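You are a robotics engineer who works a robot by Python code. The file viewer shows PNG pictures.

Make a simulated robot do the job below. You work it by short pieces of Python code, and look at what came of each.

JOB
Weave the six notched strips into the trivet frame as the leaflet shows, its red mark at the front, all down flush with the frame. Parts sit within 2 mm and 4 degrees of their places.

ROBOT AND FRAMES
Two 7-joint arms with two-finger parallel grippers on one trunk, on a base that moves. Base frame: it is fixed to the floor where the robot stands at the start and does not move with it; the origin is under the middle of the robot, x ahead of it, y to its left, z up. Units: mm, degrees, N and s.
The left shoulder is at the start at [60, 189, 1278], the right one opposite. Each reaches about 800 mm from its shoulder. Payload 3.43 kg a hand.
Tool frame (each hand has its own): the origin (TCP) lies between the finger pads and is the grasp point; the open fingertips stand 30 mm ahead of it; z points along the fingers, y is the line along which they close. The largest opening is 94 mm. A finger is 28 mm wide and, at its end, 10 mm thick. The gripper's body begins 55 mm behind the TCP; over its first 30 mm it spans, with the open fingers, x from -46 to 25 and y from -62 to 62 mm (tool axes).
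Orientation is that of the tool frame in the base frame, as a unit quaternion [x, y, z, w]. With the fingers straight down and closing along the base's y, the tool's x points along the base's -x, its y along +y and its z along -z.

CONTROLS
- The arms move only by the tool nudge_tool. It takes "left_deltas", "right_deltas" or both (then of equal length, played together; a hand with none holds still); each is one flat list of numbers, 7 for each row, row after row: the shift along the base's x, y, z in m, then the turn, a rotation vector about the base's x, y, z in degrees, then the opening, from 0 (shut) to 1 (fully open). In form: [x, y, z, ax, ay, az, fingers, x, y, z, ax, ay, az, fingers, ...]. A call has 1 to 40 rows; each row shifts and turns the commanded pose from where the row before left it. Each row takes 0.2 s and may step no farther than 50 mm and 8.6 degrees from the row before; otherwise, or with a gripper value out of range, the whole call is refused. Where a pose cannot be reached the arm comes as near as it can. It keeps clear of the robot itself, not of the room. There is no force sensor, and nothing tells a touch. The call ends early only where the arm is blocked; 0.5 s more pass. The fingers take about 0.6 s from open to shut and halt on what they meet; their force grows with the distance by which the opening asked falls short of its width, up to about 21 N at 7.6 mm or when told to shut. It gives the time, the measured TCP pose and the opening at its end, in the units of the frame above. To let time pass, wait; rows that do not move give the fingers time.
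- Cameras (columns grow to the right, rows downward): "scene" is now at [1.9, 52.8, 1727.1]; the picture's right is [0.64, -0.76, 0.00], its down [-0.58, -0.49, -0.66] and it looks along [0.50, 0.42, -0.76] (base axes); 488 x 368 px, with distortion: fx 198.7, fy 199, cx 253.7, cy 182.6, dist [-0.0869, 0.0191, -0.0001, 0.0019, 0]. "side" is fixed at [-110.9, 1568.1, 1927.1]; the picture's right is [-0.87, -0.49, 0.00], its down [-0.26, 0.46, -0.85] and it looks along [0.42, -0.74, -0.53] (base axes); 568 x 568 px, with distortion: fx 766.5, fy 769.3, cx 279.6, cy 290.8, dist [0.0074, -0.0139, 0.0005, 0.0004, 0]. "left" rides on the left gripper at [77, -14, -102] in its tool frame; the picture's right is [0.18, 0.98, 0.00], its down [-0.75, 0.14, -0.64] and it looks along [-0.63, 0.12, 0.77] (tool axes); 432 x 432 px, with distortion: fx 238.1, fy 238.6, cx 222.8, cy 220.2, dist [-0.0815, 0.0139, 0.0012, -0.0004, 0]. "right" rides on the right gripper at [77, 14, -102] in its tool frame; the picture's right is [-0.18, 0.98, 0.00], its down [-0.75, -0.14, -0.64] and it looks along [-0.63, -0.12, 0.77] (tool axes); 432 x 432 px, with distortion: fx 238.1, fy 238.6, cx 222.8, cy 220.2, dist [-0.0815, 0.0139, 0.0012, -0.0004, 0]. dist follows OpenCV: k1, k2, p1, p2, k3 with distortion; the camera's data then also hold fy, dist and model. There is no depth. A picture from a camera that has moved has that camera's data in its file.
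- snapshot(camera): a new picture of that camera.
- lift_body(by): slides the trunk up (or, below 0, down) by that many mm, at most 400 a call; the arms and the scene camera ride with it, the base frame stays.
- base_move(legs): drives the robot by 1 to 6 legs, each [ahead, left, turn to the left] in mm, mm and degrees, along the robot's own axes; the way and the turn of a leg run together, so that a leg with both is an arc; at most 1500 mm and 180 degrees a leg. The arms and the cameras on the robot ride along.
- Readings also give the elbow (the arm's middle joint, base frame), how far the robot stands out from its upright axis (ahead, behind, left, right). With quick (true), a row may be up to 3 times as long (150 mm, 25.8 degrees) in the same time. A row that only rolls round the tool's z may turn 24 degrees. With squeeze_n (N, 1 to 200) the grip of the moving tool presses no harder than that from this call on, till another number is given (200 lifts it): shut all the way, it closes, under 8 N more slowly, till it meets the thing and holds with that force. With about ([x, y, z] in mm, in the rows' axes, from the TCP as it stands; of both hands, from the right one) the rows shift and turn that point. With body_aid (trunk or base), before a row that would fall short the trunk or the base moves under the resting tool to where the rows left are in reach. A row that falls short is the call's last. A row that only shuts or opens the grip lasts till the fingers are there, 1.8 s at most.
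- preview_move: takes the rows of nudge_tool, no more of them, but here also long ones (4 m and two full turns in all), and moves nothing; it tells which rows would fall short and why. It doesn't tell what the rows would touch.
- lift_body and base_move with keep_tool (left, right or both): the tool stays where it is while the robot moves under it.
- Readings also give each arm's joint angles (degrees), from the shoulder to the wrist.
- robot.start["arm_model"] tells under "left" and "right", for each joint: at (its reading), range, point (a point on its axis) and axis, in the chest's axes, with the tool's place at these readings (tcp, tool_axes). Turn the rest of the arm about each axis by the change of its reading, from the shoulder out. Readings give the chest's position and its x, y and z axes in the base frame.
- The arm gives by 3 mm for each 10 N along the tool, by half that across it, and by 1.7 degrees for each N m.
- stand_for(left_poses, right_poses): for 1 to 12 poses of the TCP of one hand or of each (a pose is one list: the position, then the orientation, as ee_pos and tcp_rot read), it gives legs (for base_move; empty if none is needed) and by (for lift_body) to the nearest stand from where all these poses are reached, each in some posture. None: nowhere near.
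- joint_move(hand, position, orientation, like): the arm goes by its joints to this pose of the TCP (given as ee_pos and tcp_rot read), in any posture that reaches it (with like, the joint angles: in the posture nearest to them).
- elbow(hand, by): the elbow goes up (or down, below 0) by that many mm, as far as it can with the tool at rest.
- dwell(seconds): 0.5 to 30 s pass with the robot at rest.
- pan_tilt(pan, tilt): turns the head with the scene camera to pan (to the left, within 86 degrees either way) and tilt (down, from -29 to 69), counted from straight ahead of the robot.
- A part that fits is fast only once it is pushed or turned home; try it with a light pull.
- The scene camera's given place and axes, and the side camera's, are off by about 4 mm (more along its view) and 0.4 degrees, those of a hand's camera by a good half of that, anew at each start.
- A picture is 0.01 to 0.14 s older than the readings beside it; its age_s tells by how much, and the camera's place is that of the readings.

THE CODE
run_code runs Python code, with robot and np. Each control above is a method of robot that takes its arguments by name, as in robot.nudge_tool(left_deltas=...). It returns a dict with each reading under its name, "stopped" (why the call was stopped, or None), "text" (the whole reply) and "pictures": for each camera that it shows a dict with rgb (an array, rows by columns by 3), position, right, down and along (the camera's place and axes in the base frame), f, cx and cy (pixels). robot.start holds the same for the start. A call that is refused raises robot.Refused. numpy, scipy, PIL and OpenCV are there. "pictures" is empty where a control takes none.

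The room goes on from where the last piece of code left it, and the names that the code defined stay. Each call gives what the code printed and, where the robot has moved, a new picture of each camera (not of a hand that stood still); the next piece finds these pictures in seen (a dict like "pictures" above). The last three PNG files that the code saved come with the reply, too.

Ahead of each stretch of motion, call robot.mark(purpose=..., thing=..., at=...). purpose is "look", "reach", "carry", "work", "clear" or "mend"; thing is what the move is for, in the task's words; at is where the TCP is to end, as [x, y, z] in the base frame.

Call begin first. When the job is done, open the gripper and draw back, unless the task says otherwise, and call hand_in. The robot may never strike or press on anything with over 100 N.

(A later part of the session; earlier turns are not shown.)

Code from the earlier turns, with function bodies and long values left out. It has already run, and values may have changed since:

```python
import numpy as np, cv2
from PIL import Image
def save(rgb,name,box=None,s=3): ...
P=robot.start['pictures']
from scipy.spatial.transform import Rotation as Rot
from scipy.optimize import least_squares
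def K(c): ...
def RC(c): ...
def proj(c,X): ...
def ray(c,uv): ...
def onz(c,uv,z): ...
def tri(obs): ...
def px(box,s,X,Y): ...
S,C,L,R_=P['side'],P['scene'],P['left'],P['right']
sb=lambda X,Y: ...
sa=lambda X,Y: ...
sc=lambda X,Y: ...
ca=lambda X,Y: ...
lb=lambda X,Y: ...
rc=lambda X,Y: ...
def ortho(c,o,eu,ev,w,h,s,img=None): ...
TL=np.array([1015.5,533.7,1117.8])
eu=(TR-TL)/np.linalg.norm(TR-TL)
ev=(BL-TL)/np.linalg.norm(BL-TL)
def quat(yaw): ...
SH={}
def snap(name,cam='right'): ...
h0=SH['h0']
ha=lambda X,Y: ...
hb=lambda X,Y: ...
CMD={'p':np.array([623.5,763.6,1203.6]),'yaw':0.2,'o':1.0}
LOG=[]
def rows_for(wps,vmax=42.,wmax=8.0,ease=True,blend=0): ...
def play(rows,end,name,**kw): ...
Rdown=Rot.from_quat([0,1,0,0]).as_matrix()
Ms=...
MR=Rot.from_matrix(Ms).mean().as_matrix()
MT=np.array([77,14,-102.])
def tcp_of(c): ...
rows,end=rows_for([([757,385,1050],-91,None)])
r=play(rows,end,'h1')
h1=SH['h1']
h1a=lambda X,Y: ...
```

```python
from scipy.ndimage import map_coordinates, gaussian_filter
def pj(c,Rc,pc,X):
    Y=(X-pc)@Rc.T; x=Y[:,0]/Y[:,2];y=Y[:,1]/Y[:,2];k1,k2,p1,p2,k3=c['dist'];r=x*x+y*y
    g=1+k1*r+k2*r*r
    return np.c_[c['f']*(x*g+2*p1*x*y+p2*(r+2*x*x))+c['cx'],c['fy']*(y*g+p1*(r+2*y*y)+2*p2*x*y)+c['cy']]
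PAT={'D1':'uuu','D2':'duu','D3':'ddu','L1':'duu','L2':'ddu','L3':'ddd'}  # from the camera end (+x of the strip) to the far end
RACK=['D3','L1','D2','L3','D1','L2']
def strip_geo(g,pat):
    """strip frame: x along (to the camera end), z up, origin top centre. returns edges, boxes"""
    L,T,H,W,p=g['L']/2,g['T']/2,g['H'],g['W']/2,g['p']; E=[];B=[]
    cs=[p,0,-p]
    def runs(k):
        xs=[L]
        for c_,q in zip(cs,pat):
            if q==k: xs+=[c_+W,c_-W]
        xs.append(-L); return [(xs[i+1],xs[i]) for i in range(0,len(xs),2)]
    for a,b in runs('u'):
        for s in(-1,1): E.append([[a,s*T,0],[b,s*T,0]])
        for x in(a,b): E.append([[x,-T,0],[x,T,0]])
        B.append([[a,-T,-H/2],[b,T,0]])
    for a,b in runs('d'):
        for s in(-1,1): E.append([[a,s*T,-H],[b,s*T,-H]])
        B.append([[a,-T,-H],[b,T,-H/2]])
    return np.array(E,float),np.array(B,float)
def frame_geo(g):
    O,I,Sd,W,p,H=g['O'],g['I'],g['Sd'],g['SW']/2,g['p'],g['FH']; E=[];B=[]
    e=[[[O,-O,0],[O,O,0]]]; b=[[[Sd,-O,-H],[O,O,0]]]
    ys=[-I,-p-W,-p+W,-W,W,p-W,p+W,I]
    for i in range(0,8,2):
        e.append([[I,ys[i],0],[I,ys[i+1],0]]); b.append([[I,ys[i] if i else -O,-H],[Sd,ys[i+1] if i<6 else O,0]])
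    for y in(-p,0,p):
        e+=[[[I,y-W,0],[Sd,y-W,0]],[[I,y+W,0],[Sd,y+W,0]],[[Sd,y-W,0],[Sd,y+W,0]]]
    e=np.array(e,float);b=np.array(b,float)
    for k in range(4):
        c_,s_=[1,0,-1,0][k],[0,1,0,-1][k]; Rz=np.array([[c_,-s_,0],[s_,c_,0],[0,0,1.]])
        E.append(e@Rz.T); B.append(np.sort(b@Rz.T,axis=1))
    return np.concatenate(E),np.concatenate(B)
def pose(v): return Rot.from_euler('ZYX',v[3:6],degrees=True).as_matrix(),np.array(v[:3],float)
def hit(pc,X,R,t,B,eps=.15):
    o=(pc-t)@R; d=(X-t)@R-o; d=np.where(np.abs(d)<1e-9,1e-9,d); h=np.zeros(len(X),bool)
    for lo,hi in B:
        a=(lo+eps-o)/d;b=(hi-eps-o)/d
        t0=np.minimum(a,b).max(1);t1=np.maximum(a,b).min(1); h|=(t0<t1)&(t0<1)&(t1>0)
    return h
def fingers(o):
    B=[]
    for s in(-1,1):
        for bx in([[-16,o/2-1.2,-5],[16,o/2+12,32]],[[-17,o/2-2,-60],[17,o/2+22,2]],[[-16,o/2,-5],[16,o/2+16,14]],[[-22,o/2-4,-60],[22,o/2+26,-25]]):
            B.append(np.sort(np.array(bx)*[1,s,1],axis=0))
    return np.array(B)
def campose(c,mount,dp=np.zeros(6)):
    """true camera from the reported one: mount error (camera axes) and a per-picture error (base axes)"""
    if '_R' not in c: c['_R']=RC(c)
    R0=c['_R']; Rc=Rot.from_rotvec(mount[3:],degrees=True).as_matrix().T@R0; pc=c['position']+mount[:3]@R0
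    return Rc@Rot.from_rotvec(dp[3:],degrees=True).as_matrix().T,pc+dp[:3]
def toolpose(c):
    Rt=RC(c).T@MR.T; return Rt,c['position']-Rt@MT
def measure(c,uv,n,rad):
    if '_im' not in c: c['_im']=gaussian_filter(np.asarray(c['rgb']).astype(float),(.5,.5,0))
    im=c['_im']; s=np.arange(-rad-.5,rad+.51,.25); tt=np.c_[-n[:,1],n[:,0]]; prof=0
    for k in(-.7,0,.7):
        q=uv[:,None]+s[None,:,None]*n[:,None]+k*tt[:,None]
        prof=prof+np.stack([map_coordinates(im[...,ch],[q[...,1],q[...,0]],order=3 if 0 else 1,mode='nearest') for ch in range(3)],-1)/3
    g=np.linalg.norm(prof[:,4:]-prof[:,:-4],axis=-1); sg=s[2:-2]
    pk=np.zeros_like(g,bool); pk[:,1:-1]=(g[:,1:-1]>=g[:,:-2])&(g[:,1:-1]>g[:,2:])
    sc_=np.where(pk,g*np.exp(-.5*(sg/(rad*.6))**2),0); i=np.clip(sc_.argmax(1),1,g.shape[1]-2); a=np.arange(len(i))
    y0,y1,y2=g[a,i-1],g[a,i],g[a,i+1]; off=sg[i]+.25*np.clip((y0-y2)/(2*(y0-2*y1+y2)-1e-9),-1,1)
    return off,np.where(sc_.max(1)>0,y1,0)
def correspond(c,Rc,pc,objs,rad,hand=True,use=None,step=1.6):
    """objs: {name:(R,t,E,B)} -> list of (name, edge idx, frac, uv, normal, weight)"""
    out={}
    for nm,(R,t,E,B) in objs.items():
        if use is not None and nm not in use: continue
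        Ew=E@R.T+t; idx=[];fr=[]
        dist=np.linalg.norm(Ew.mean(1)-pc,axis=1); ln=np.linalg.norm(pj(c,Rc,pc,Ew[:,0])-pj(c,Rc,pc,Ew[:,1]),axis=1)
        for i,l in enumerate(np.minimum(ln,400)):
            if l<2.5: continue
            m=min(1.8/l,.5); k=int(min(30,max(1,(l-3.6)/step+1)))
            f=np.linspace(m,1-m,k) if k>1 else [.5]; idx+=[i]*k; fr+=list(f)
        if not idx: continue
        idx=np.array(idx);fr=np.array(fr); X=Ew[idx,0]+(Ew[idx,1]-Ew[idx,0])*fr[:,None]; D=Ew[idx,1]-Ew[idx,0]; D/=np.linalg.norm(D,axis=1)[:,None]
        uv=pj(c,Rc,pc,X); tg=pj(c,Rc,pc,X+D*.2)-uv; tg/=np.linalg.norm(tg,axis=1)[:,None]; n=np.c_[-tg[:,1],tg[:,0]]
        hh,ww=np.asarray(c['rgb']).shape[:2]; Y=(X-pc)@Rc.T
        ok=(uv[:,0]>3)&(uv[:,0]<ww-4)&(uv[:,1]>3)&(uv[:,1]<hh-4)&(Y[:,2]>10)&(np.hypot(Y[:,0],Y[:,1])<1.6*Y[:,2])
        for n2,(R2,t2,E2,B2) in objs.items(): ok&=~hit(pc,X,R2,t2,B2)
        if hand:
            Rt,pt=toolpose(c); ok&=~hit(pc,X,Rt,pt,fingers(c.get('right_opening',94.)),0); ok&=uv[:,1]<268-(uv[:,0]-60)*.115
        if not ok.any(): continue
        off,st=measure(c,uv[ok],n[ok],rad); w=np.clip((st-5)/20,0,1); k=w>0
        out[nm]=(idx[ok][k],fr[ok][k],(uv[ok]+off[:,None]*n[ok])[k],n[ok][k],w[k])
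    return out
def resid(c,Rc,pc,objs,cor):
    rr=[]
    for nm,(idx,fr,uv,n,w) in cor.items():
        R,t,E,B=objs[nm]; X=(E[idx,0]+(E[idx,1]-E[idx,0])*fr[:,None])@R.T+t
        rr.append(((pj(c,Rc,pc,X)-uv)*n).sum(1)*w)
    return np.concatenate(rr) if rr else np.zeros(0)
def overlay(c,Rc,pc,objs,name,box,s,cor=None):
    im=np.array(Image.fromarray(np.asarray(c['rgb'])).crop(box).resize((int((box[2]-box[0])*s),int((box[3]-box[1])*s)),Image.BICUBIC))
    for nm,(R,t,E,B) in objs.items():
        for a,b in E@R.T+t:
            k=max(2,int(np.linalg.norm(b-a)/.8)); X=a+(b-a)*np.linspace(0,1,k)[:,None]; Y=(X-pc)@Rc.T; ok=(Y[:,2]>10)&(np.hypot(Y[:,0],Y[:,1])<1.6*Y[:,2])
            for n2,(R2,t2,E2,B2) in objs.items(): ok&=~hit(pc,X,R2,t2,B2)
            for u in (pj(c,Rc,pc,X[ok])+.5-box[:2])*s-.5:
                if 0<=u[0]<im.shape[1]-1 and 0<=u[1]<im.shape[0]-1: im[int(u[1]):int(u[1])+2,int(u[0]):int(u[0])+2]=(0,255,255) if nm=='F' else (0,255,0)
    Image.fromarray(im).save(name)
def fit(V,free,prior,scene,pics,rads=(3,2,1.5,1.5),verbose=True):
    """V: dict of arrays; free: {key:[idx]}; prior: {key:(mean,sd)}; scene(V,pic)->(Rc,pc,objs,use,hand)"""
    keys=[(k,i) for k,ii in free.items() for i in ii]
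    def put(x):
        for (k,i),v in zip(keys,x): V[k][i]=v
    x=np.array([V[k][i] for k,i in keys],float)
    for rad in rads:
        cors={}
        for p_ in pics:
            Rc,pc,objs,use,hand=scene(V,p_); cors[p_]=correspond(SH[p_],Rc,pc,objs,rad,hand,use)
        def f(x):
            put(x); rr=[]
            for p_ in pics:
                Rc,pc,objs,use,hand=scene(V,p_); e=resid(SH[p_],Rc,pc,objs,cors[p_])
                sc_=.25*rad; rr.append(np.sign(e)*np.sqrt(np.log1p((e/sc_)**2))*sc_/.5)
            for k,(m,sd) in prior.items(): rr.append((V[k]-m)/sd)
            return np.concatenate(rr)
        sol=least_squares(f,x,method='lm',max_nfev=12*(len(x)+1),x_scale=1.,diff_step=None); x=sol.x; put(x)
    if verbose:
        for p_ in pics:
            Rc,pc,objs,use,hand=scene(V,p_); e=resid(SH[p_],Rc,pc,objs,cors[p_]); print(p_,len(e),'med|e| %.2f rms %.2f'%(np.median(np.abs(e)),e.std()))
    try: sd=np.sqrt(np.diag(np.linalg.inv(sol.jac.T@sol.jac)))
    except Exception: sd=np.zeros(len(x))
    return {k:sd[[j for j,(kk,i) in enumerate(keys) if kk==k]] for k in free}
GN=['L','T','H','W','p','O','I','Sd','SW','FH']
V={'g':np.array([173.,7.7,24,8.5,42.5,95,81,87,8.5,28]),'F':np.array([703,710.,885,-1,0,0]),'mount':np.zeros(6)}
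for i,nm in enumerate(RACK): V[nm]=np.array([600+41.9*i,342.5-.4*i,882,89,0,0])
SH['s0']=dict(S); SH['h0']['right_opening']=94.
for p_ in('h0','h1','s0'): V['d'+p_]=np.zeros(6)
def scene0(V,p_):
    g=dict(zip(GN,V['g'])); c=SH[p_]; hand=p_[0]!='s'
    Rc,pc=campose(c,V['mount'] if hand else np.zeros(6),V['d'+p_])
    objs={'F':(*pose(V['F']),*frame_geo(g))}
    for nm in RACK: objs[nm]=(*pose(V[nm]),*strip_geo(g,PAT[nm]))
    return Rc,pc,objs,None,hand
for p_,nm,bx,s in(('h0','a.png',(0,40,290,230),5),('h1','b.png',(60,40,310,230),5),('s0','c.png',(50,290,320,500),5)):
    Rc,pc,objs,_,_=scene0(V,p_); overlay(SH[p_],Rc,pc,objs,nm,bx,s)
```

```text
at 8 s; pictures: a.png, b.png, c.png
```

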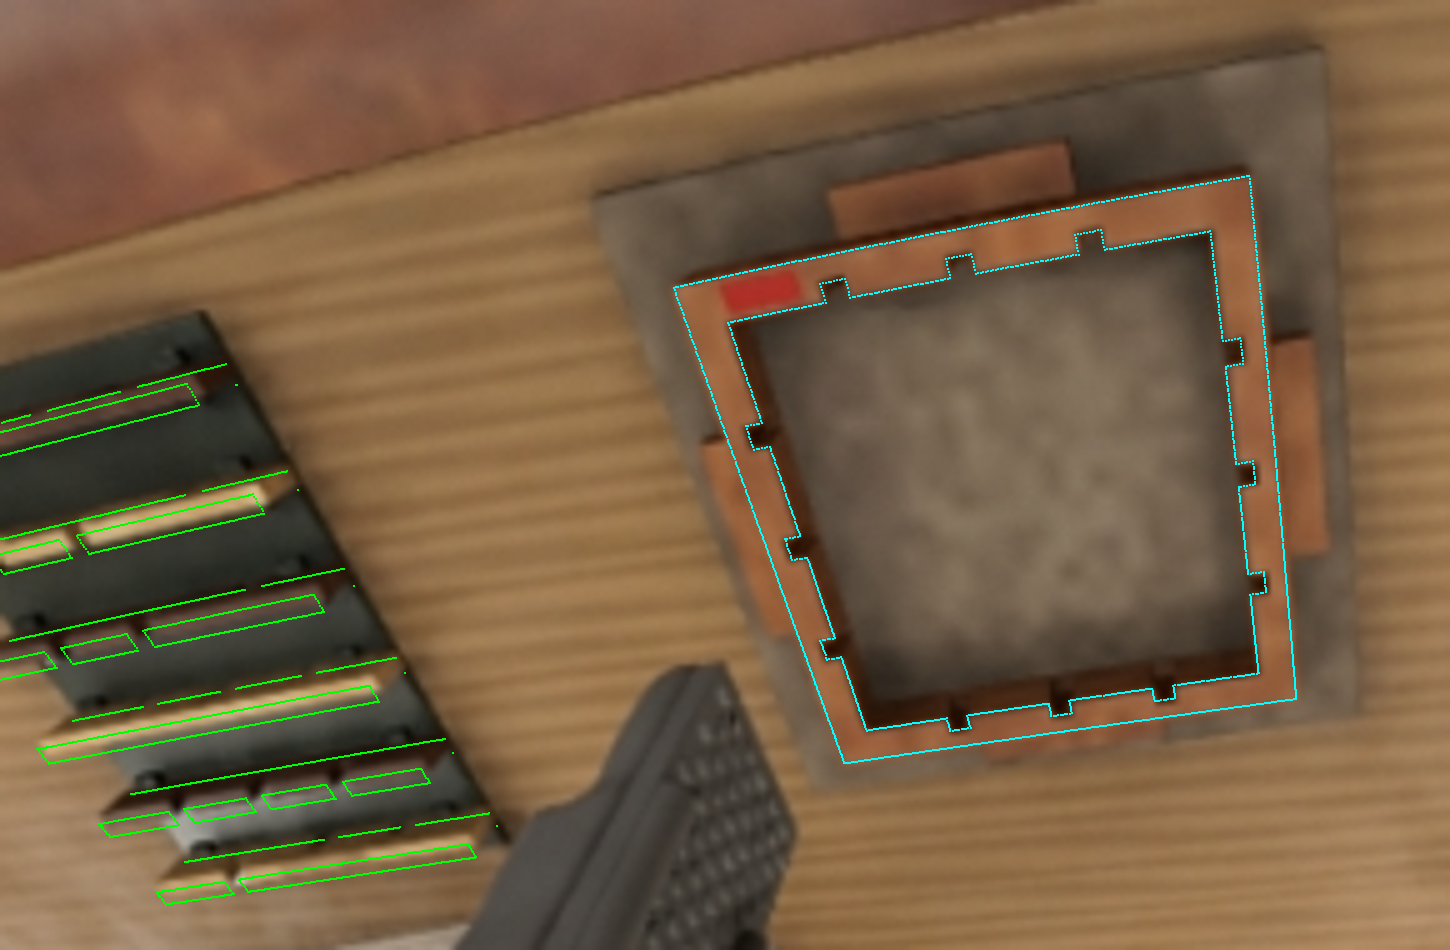

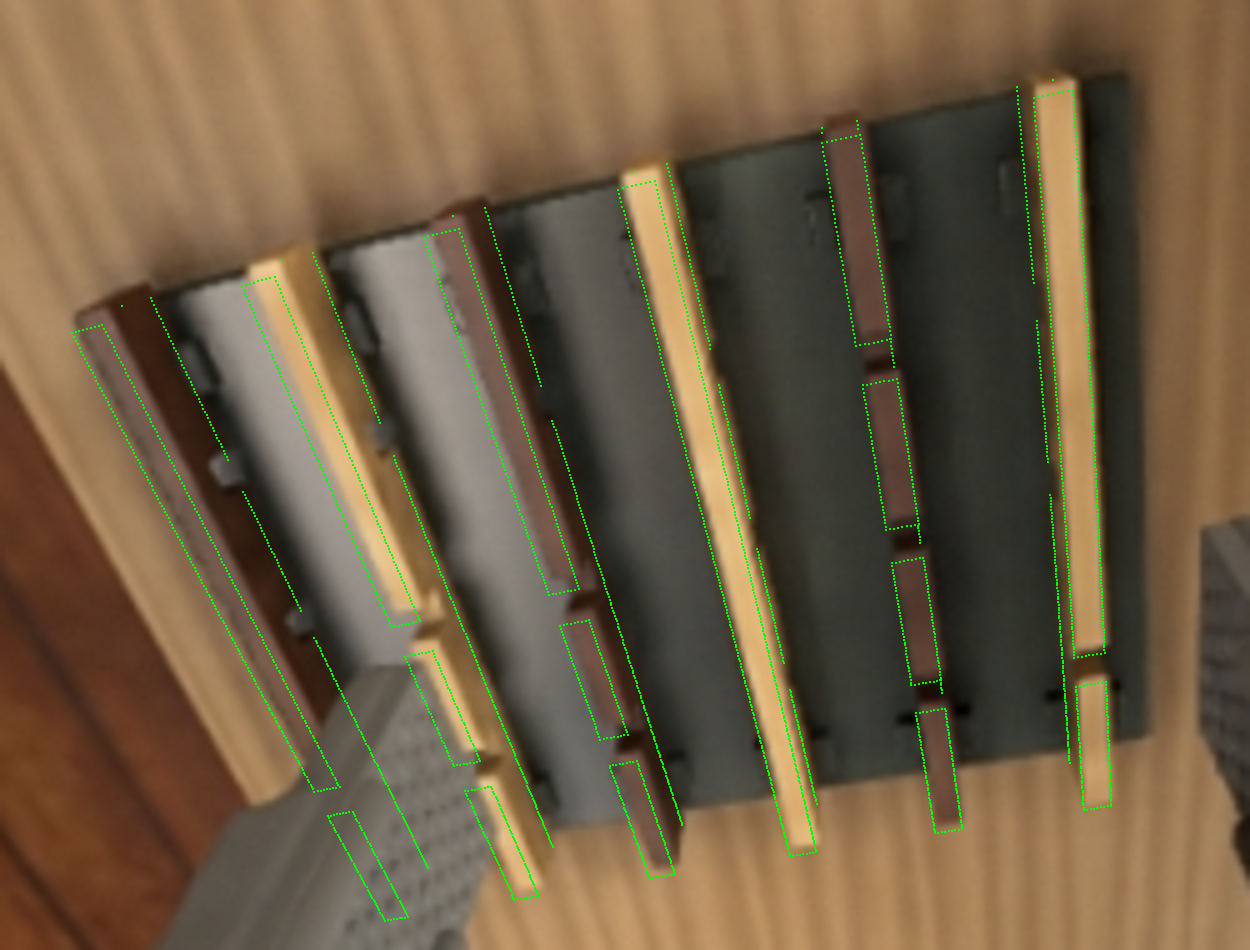

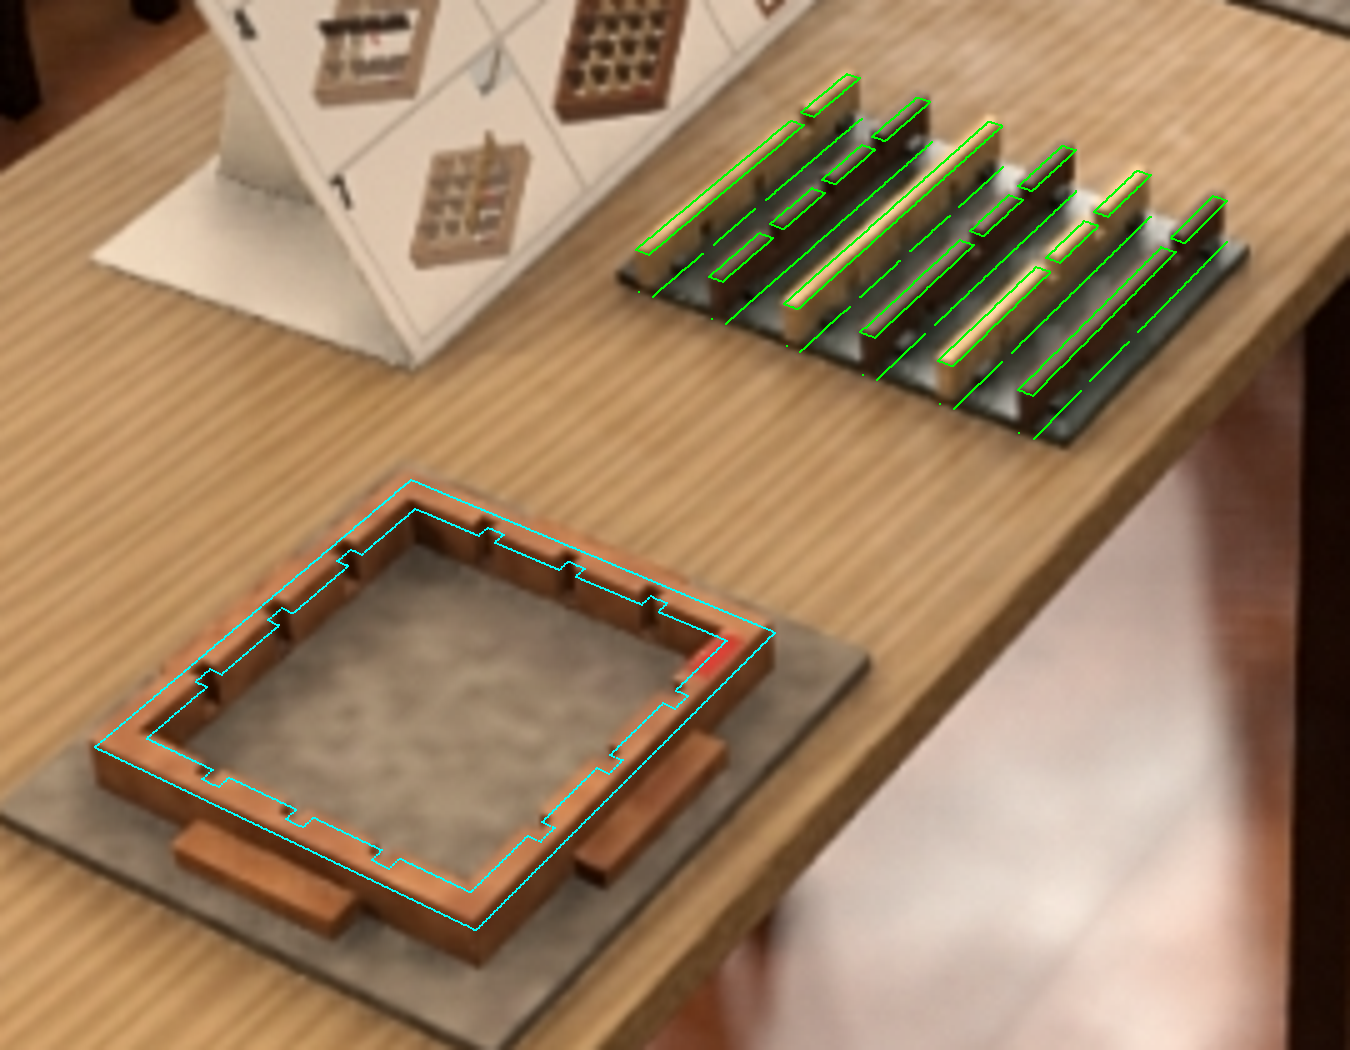

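```python
V['zr']=np.array([882.])
def scene0(V,p_):
    g=dict(zip(GN,V['g'])); c=SH[p_]; hand=p_[0]!='s'
    Rc,pc=campose(c,V['mount'] if hand else np.zeros(6),V['d'+p_])
    objs={'F':(*pose(V['F']),*frame_geo(g))}
    for nm in RACK:
        v=V[nm].copy(); v[2]=V['zr'][0]; objs[nm]=(*pose(v),*strip_geo(g,PAT[nm]))
    return Rc,pc,objs,None,hand
pts=[]
for (sx,sy,k),a,b in [((-1,-1,5),(175,402),(987,268)),((-1,1,5),(983,247),(631,627)),((1,1,5),(1047,975),(168,408)),((1,-1,5),(412,1066),(548,86)),((-1,-1,6),(252,452),(927,273)),((-1,1,6),(927,324),(622,577)),((1,1,6),(992,941),(229,396)),((1,-1,6),(445,1022),(552,120))]:
    pts+=[('h0','F',(sx,sy,k),ha(*a)),('s0','F',(sx,sy,k),sc(*b))]
for nm,e,a,b,d in [('D3',1,(318,215),(668,585),(276,358)),('L1',1,(422,390),(552,540),(396,326)),('D2',1,(518,550),(445,498),(525,293)),('L3',1,(603,692),(338,458),(659,260)),('D1',1,(683,818),(232,420),(801,228)),('L2',1,(757,942),(128,386),(947,198)),('L3',-1,(70,796),(620,200),(773,730)),('D1',-1,(168,912),(522,168),(873,715)),('L2',-1,(256,1020),(424,135),(979,700))]:
    pts+=[('h0',nm,(e*.5,0,0),hb(*a)),('s0',nm,(e*.5,0,0),sb(*b)),('h1',nm,(e*.5,0,0),h1a(*d))]
free={'g':[0,5,6],'F':[0,1,2,3],'zr':[0],'mount':range(6),'dh0':range(6),'dh1':range(6),'ds0':range(6),**{nm:[0,1,3] for nm in RACK}}
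prior={'mount':(0,np.array([2,2,2,.25,.25,.25])),'dh0':(0,np.array([1,1,1,.1,.1,.1])),'dh1':(0,np.array([.7,.7,.7,.08,.08,.08])),'ds0':(0,np.array([4,4,4,.3,.3,.3]))}
keys=[(k,i) for k,ii in free.items() for i in ii]
def f(x):
    for (k,i),v in zip(keys,x): V[k][i]=v
    sc0={p_:scene0(V,p_) for p_ in('h0','h1','s0')}; rr=[]
    for p_,nm,(a,b,k),uv in pts:
        Rc,pc,objs,_,_=sc0[p_]; R,t=objs[nm][:2]; rr.append((pj(SH[p_],Rc,pc,(R@np.array([a*V['g'][k],b*V['g'][k],0])+t)[None])[0]-uv)/.35)
    for k,(m,sd) in prior.items(): rr.append((V[k]-m)/sd)
    for nm in RACK: rr.append([(V[nm][3]-89)/.3])
    rr.append([(V['g'][0]-2*V['g'][6]-11)/1.])
    return np.concatenate(rr)
sol=least_squares(f,[V[k][i] for k,i in keys]); f(sol.x); print(sol.cost)
np.set_printoptions(precision=2)
for k in free: print(k,V[k])
free['g']=[0,1,2,3,4,5,6,7,8]
sd=fit(V,free,prior,scene0,['h0','h1','s0'],rads=(1.5,1.5,1.25))
for k in free: print(k,V[k],sd[k])
for p_,nm,bx,s in(('h0','a.png',(0,40,290,230),5),('h1','b.png',(60,40,310,230),5),('s0','c.png',(50,290,320,500),5)):
    Rc,pc,objs,_,_=scene0(V,p_); overlay(SH[p_],Rc,pc,objs,nm,bx,s)
```

```text
17.487473807701644
g [174.28   7.7   24.     8.5   42.5   95.39  81.24  87.     8.5   28.  ]
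F [705.65 710.43 884.26  -0.83   0.     0.  ]
zr [878.39]
mount [-0.54  0.74  0.21 -0.1   0.13 -0.13]
dh0 [ 0.02  0.02  0.56  0.03 -0.04  0.01]
dh1 [-0.09 -0.06 -0.23  0.02  0.02  0.01]
ds0 [ 2.69  1.58 -1.26  0.13  0.01 -0.15]
D3 [600.41 342.62 882.    89.     0.     0.  ]
L1 [642.61 342.02 882.    89.     0.     0.  ]
D2 [684.72 341.4  882.    89.     0.     0.  ]
L3 [726.34 341.12 882.    89.12   0.     0.  ]
D1 [767.84 340.78 882.    89.03   0.     0.  ]
L2 [809.88 340.23 882.    89.19   0.     0.  ]
h0 795 med|e| 0.13 rms 0.20
h1 806 med|e| 0.12 rms 0.24
s0 776 med|e| 0.07 rms 0.19
g [174.83   7.9   21.03   8.85  42.96  95.75  81.85  88.38   8.69  28.  ] [0.67 0.06 0.21 0.32 0.2  0.29 0.25 0.34 0.36]
F [706.08 710.09 884.97  -0.8    0.     0.  ] [1.15 1.19 2.36 0.16]
zr [879.1] [2.32]
mount [ 0.27  0.87  0.51 -0.13  0.09 -0.15] [1.17 1.48 1.64 0.12 0.12 0.13]
dh0 [ 0.11  0.15  0.26 -0.02 -0.03 -0.03] [0.95 0.95 0.75 0.09 0.09 0.08]
dh1 [-0.07 -0.07 -0.1   0.01 -0.01  0.04] [0.69 0.69 0.63 0.08 0.07 0.07]
ds0 [ 0.42 -0.12 -0.67  0.18 -0.06 -0.12] [3.07 3.34 3.09 0.08 0.08 0.14]
D3 [601.04 343.05 882.    89.09   0.     0.  ] [1.12 1.28 0.21]
L1 [643.13 341.83 882.    89.14   0.     0.  ] [1.15 1.24 0.18]
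D2 [684.83 341.04 882.    89.22   0.     0.  ] [1.2  1.26 0.17]
L3 [726.85 340.64 882.    89.15   0.     0.  ] [1.26 1.3  0.17]
D1 [768.71 339.87 882.    89.19   0.     0.  ] [1.32 1.32 0.17]
L2 [810.61 339.51 882.    89.18   0.     0.  ] [1.41 1.39 0.17]
at 8 s; pictures: a.png, b.png, c.png
```

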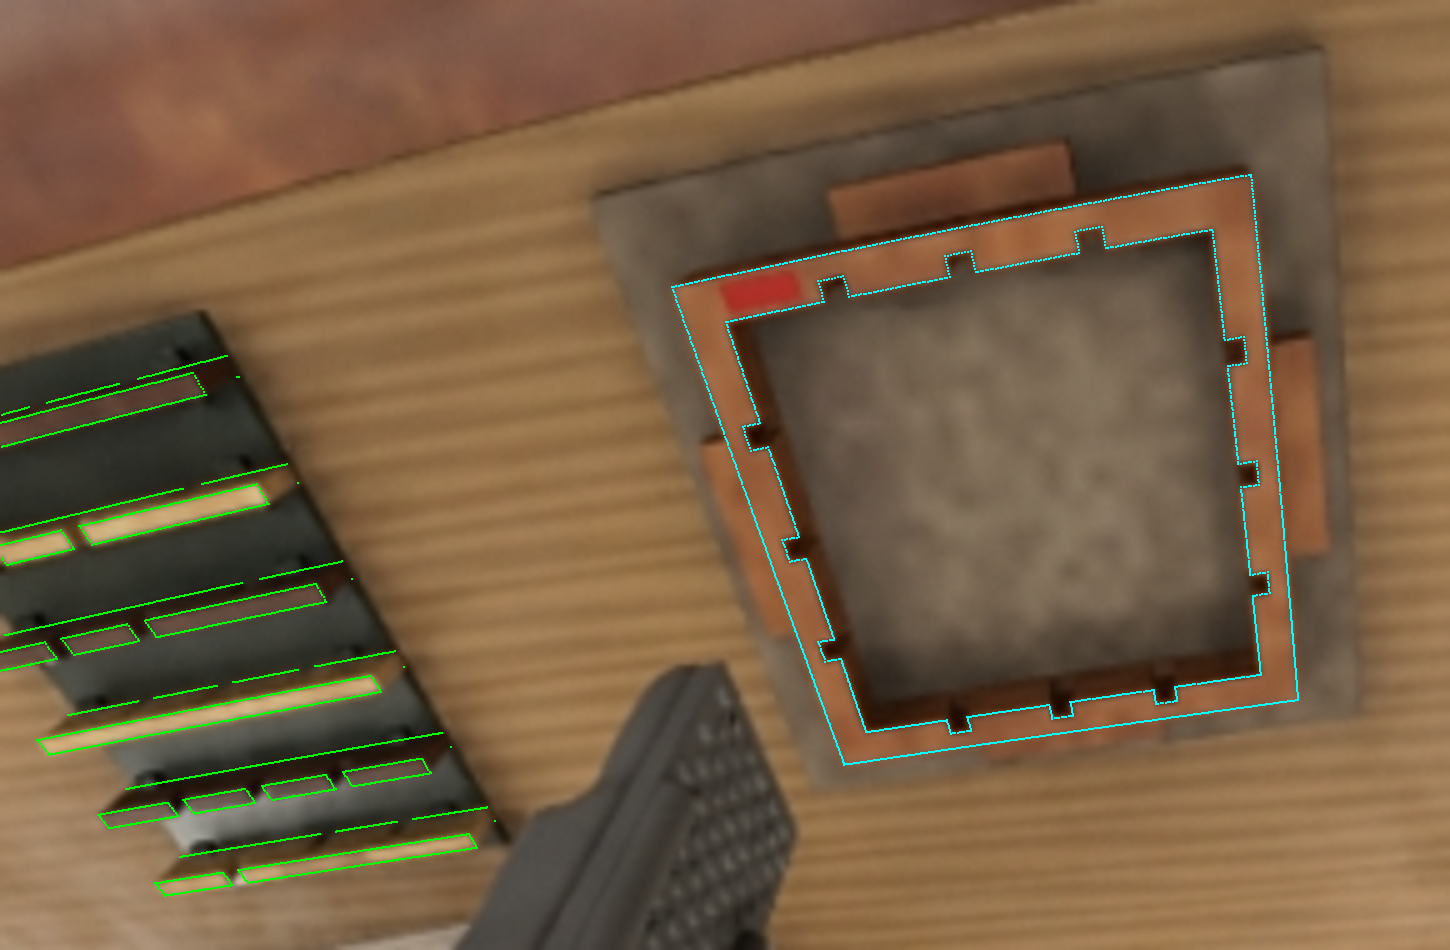

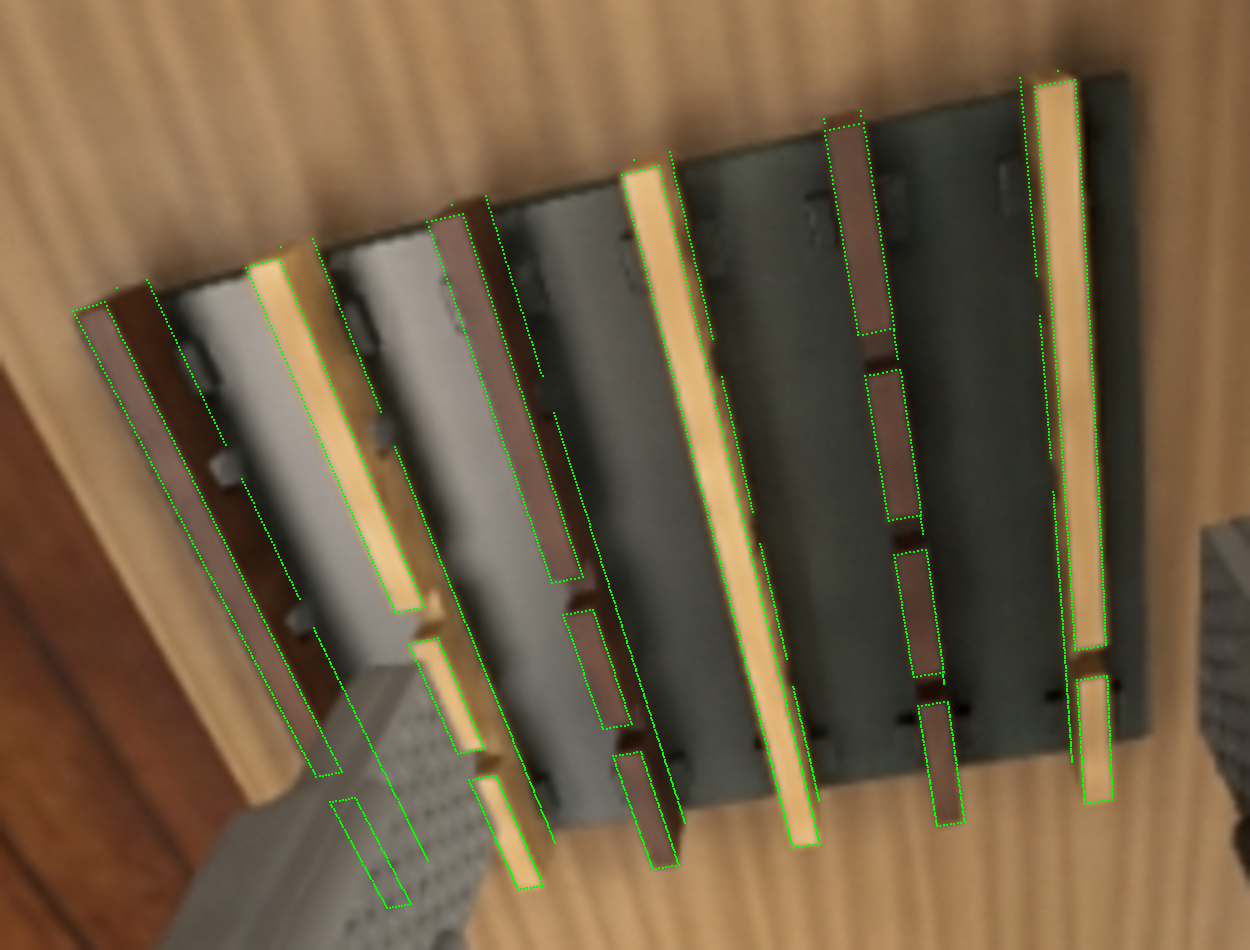

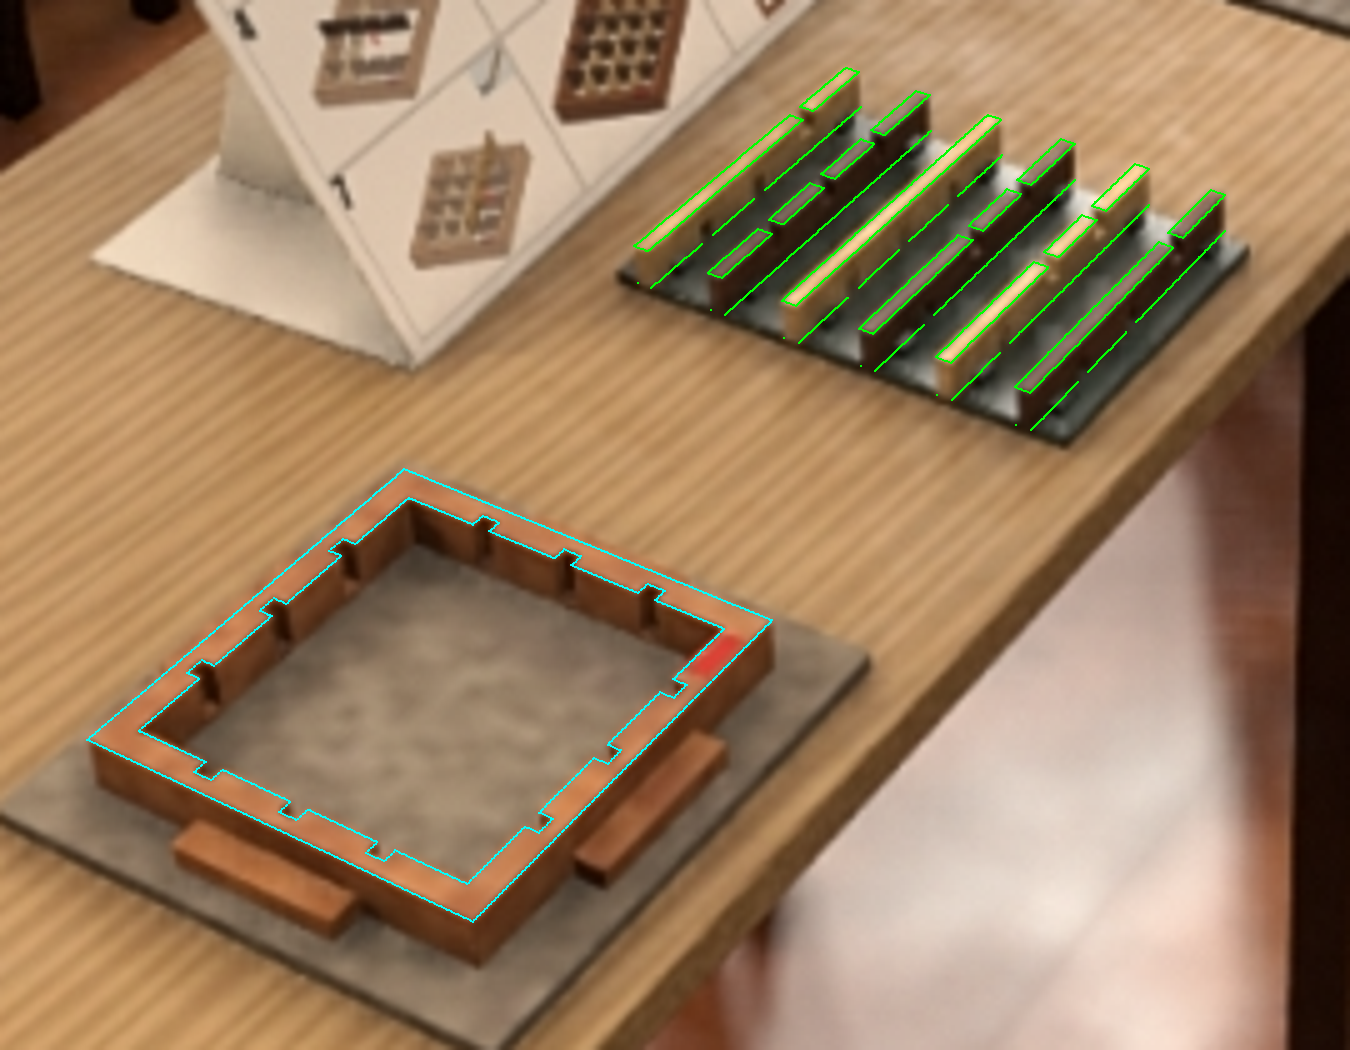

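```python
CMD['p']=tcp_of(h1)[0].copy(); CMD['yaw']=tcp_of(h1)[1][0]
def grasp_xy(nm,off=21.5):
    v=V[nm]; a=np.radians(v[3]); return np.array([v[0]+off*np.cos(a),v[1]+off*np.sin(a)]),v[3]-180
xy,yw=grasp_xy('D1')
robot.mark(purpose="reach",thing="the dark strip with three notches up (step 2)",at=[float(xy[0]),float(xy[1]),895])
rows,end=rows_for([([*xy,965],yw,28),([*xy,927],yw,28)],vmax=30)
r=play(rows,end,'h2')
h2=SH['h2']; V['dh2']=np.zeros(6)
Rc,pc,objs,_,_=scene0(V,'h2'); overlay(h2,Rc,pc,objs,'a.png',(0,0,432,280),3.5)
```

```text
h2 stopped None t 9.6 cmd [769.02, 361.37, 927.0, -90.81] read [767.2, 362.0, 927.1] open 27.6 fromcam [767.55, 363.22, 927.55] [-90.69, 0.19, 0.02]
at 10 s; pictures: scene, right, side, a.png
```

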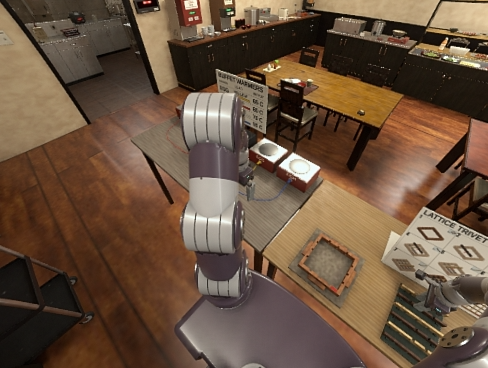

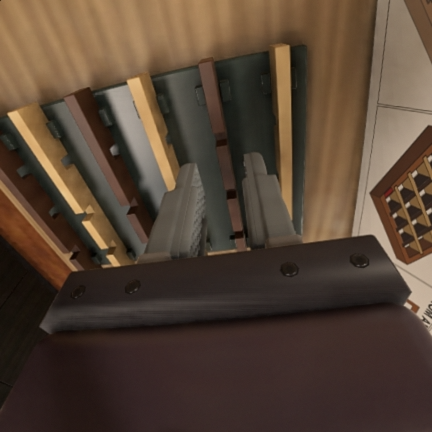

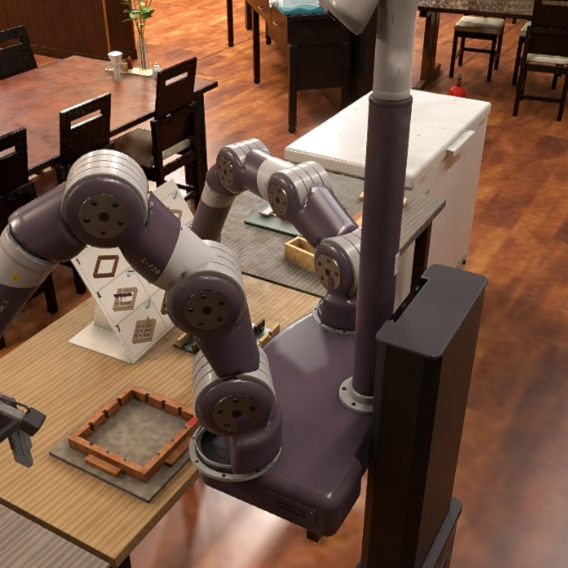

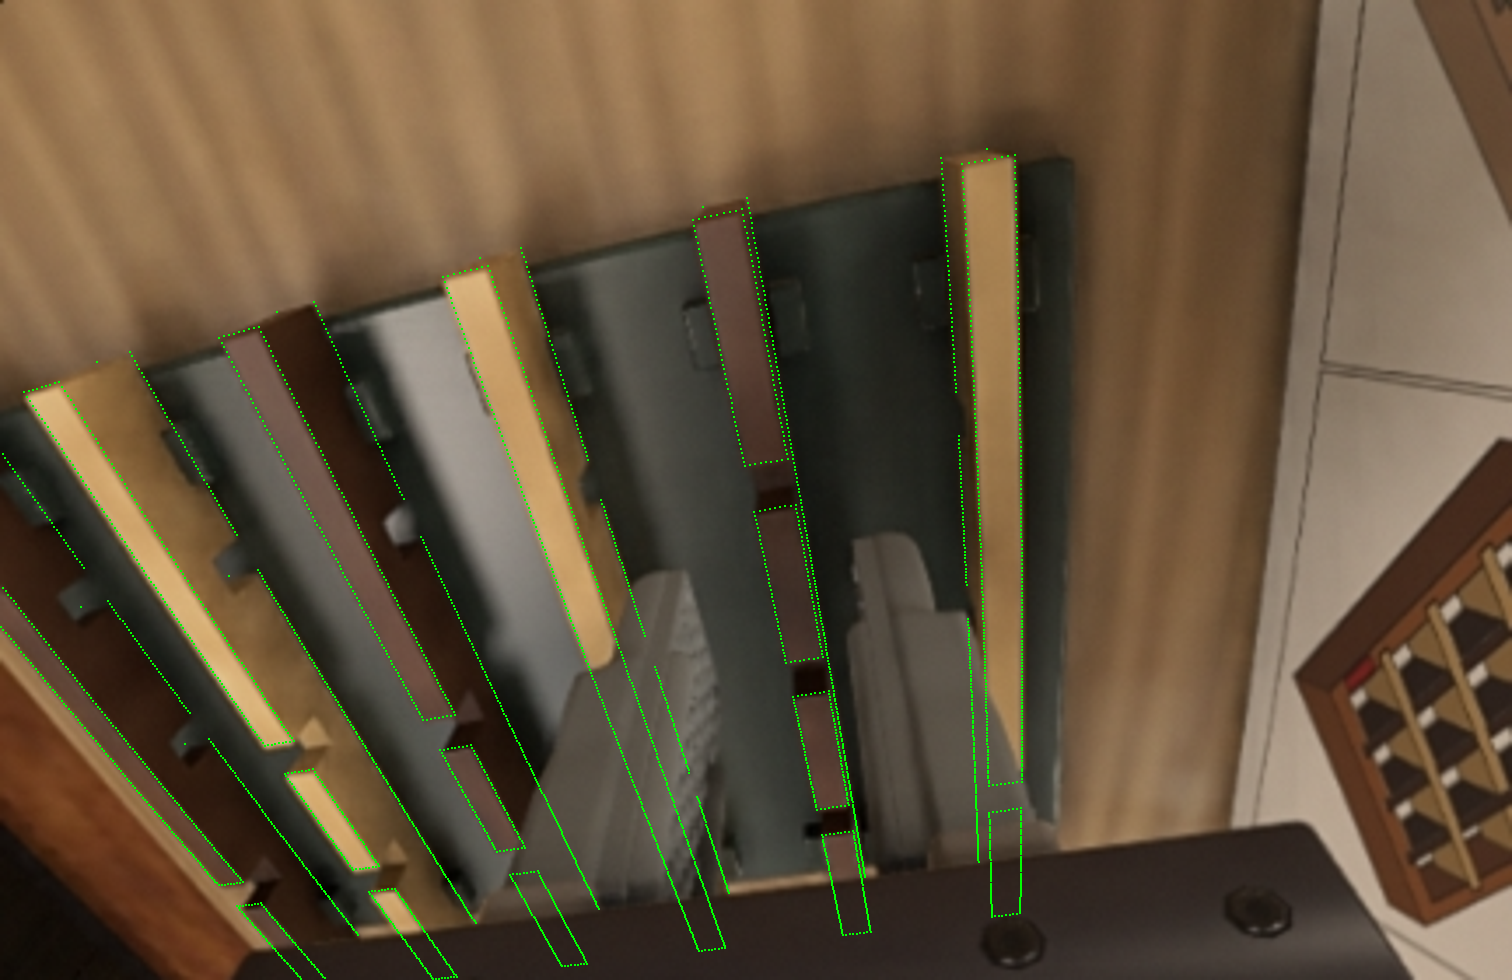

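```python
free['dh2']=range(6); prior['dh2']=(0,np.array([.4,.4,.4,.05,.05,.05])); prior['dh1']=(0,np.array([.4,.4,.4,.05,.05,.05]))
sd=fit(V,free,prior,scene0,['h0','h1','h2','s0'],rads=(1.5,1.25))
for k in free: print(k,V[k],sd[k])
def tool_ortho(c,z,x0,x1,y0,y1,s):
    Rc,pc=campose(c,V['mount']); Rt,pt=toolpose(c)
    cc=dict(c,position=pc,right=Rc[0],down=Rc[1],along=Rc[2])
    return ortho(cc,pt+Rt@np.array([x1,y0,z]),Rt[:,1],-Rt[:,0],y1-y0,x1-x0,s)
def grid(im,x0,x1,y0,y1,s,st=5):
    im=im.copy()
    for y in np.arange(np.ceil(y0/st)*st,y1,st):
        u=int((y-y0)*s); im[::6,u]=(0,255,255); cv2.putText(im,'%d'%y,(u+1,12),0,.4,(255,255,0))
    for x in np.arange(np.ceil(x0/st)*st,x1,st):
        v=min(int((x1-x)*s),im.shape[0]-1); im[v,::6]=(0,255,255); cv2.putText(im,'%d'%x,(1,v),0,.4,(255,255,0))
    return im
Image.fromarray(grid(tool_ortho(h2,30,-30,25,-35,35,18),-30,25,-35,35,18)).save('a.png')
Image.fromarray(grid(tool_ortho(h1,30,-30,25,-65,65,11),-30,25,-65,65,11)).save('b.png')
```

```text
h0 798 med|e| 0.13 rms 0.20
h1 798 med|e| 0.12 rms 0.23
h2 707 med|e| 0.08 rms 0.24
s0 775 med|e| 0.08 rms 0.19
g [174.81   7.82  21.26   8.81  43.01  95.74  81.84  88.38   8.69  28.  ] [0.49 0.04 0.11 0.17 0.15 0.26 0.22 0.31 0.36]
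F [705.96 709.73 885.12  -0.81   0.     0.  ] [1.02 1.06 2.16 0.15]
zr [879.52] [2.04]
mount [ 0.02  0.5   0.18 -0.24  0.06 -0.12] [1.03 1.44 1.61 0.09 0.11 0.12]
dh0 [ 0.06  0.08  0.05 -0.01 -0.   -0.01] [0.94 0.94 0.69 0.08 0.09 0.07]
dh1 [-0.08 -0.15  0.12 -0.    0.    0.06] [0.32 0.32 0.31 0.04 0.04 0.04]
ds0 [ 0.69 -0.4  -0.76  0.17 -0.05 -0.12] [2.91 3.01 3.03 0.08 0.08 0.13]
D3 [600.95 342.8  882.    89.2    0.     0.  ] [0.94 1.01 0.19]
L1 [642.72 341.85 882.    89.09   0.     0.  ] [0.97 0.99 0.16]
D2 [684.48 340.92 882.    89.19   0.     0.  ] [1.   1.02 0.16]
L3 [726.5  340.6  882.    89.15   0.     0.  ] [1.04 1.05 0.16]
D1 [768.41 339.75 882.    89.18   0.     0.  ] [1.09 1.09 0.16]
L2 [810.3  339.55 882.    89.2    0.     0.  ] [1.15 1.15 0.16]
dh2 [ 0.06  0.14 -0.12 -0.01 -0.   -0.05] [0.32 0.32 0.33 0.04 0.04 0.04]
at 10 s; pictures: a.png, b.png
```

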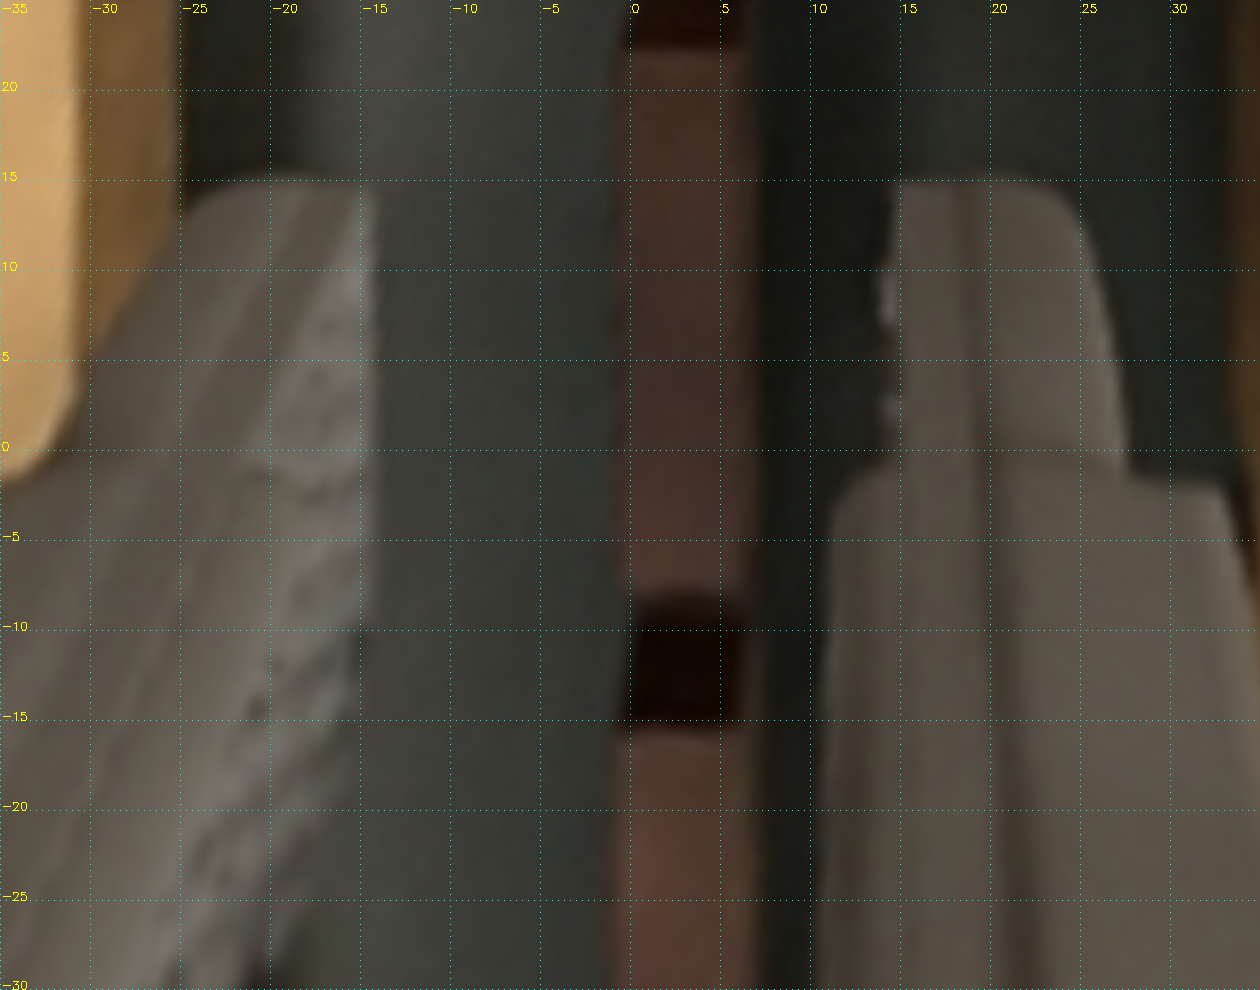

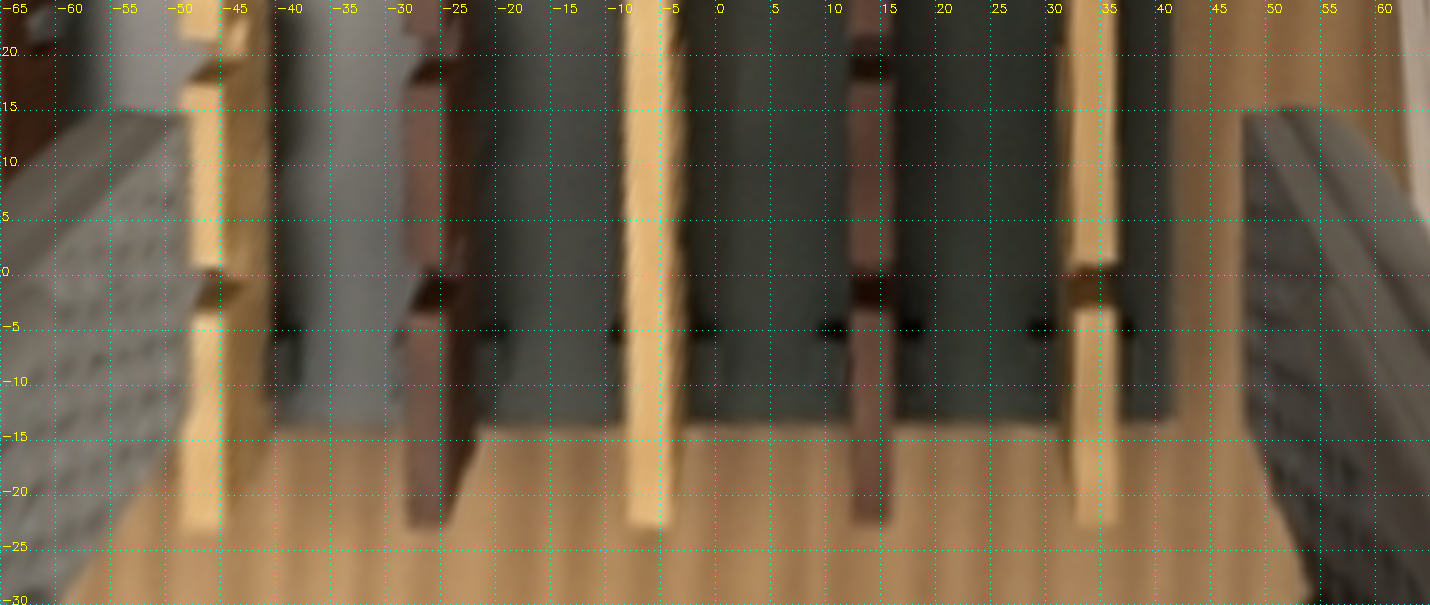

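```python
def anchor(c):
    p,e=tcp_of(c); CMD['p']=p.copy(); CMD['yaw']=e[0]
anchor(h2); xy,yw=grasp_xy('D1')
rows,end=rows_for([([*xy,912],yw,24),([*xy,895.5],yw,22)],vmax=14)
r=play(rows,end,'h3')
V['dh3']=np.zeros(6);Rc,pc,objs,_,_=scene0(V,'h3'); overlay(SH['h3'],Rc,pc,objs,'a.png',(0,0,432,280),3.5)
```

```text
h3 stopped None t 11.1 cmd [768.72, 361.25, 895.5, -90.82] read [769.1, 360.8, 895.5] open 22.7 fromcam [769.88, 361.25, 894.68] [-90.75, 0.2, 0.18]
at 11 s; pictures: scene, right, side, a.png
```

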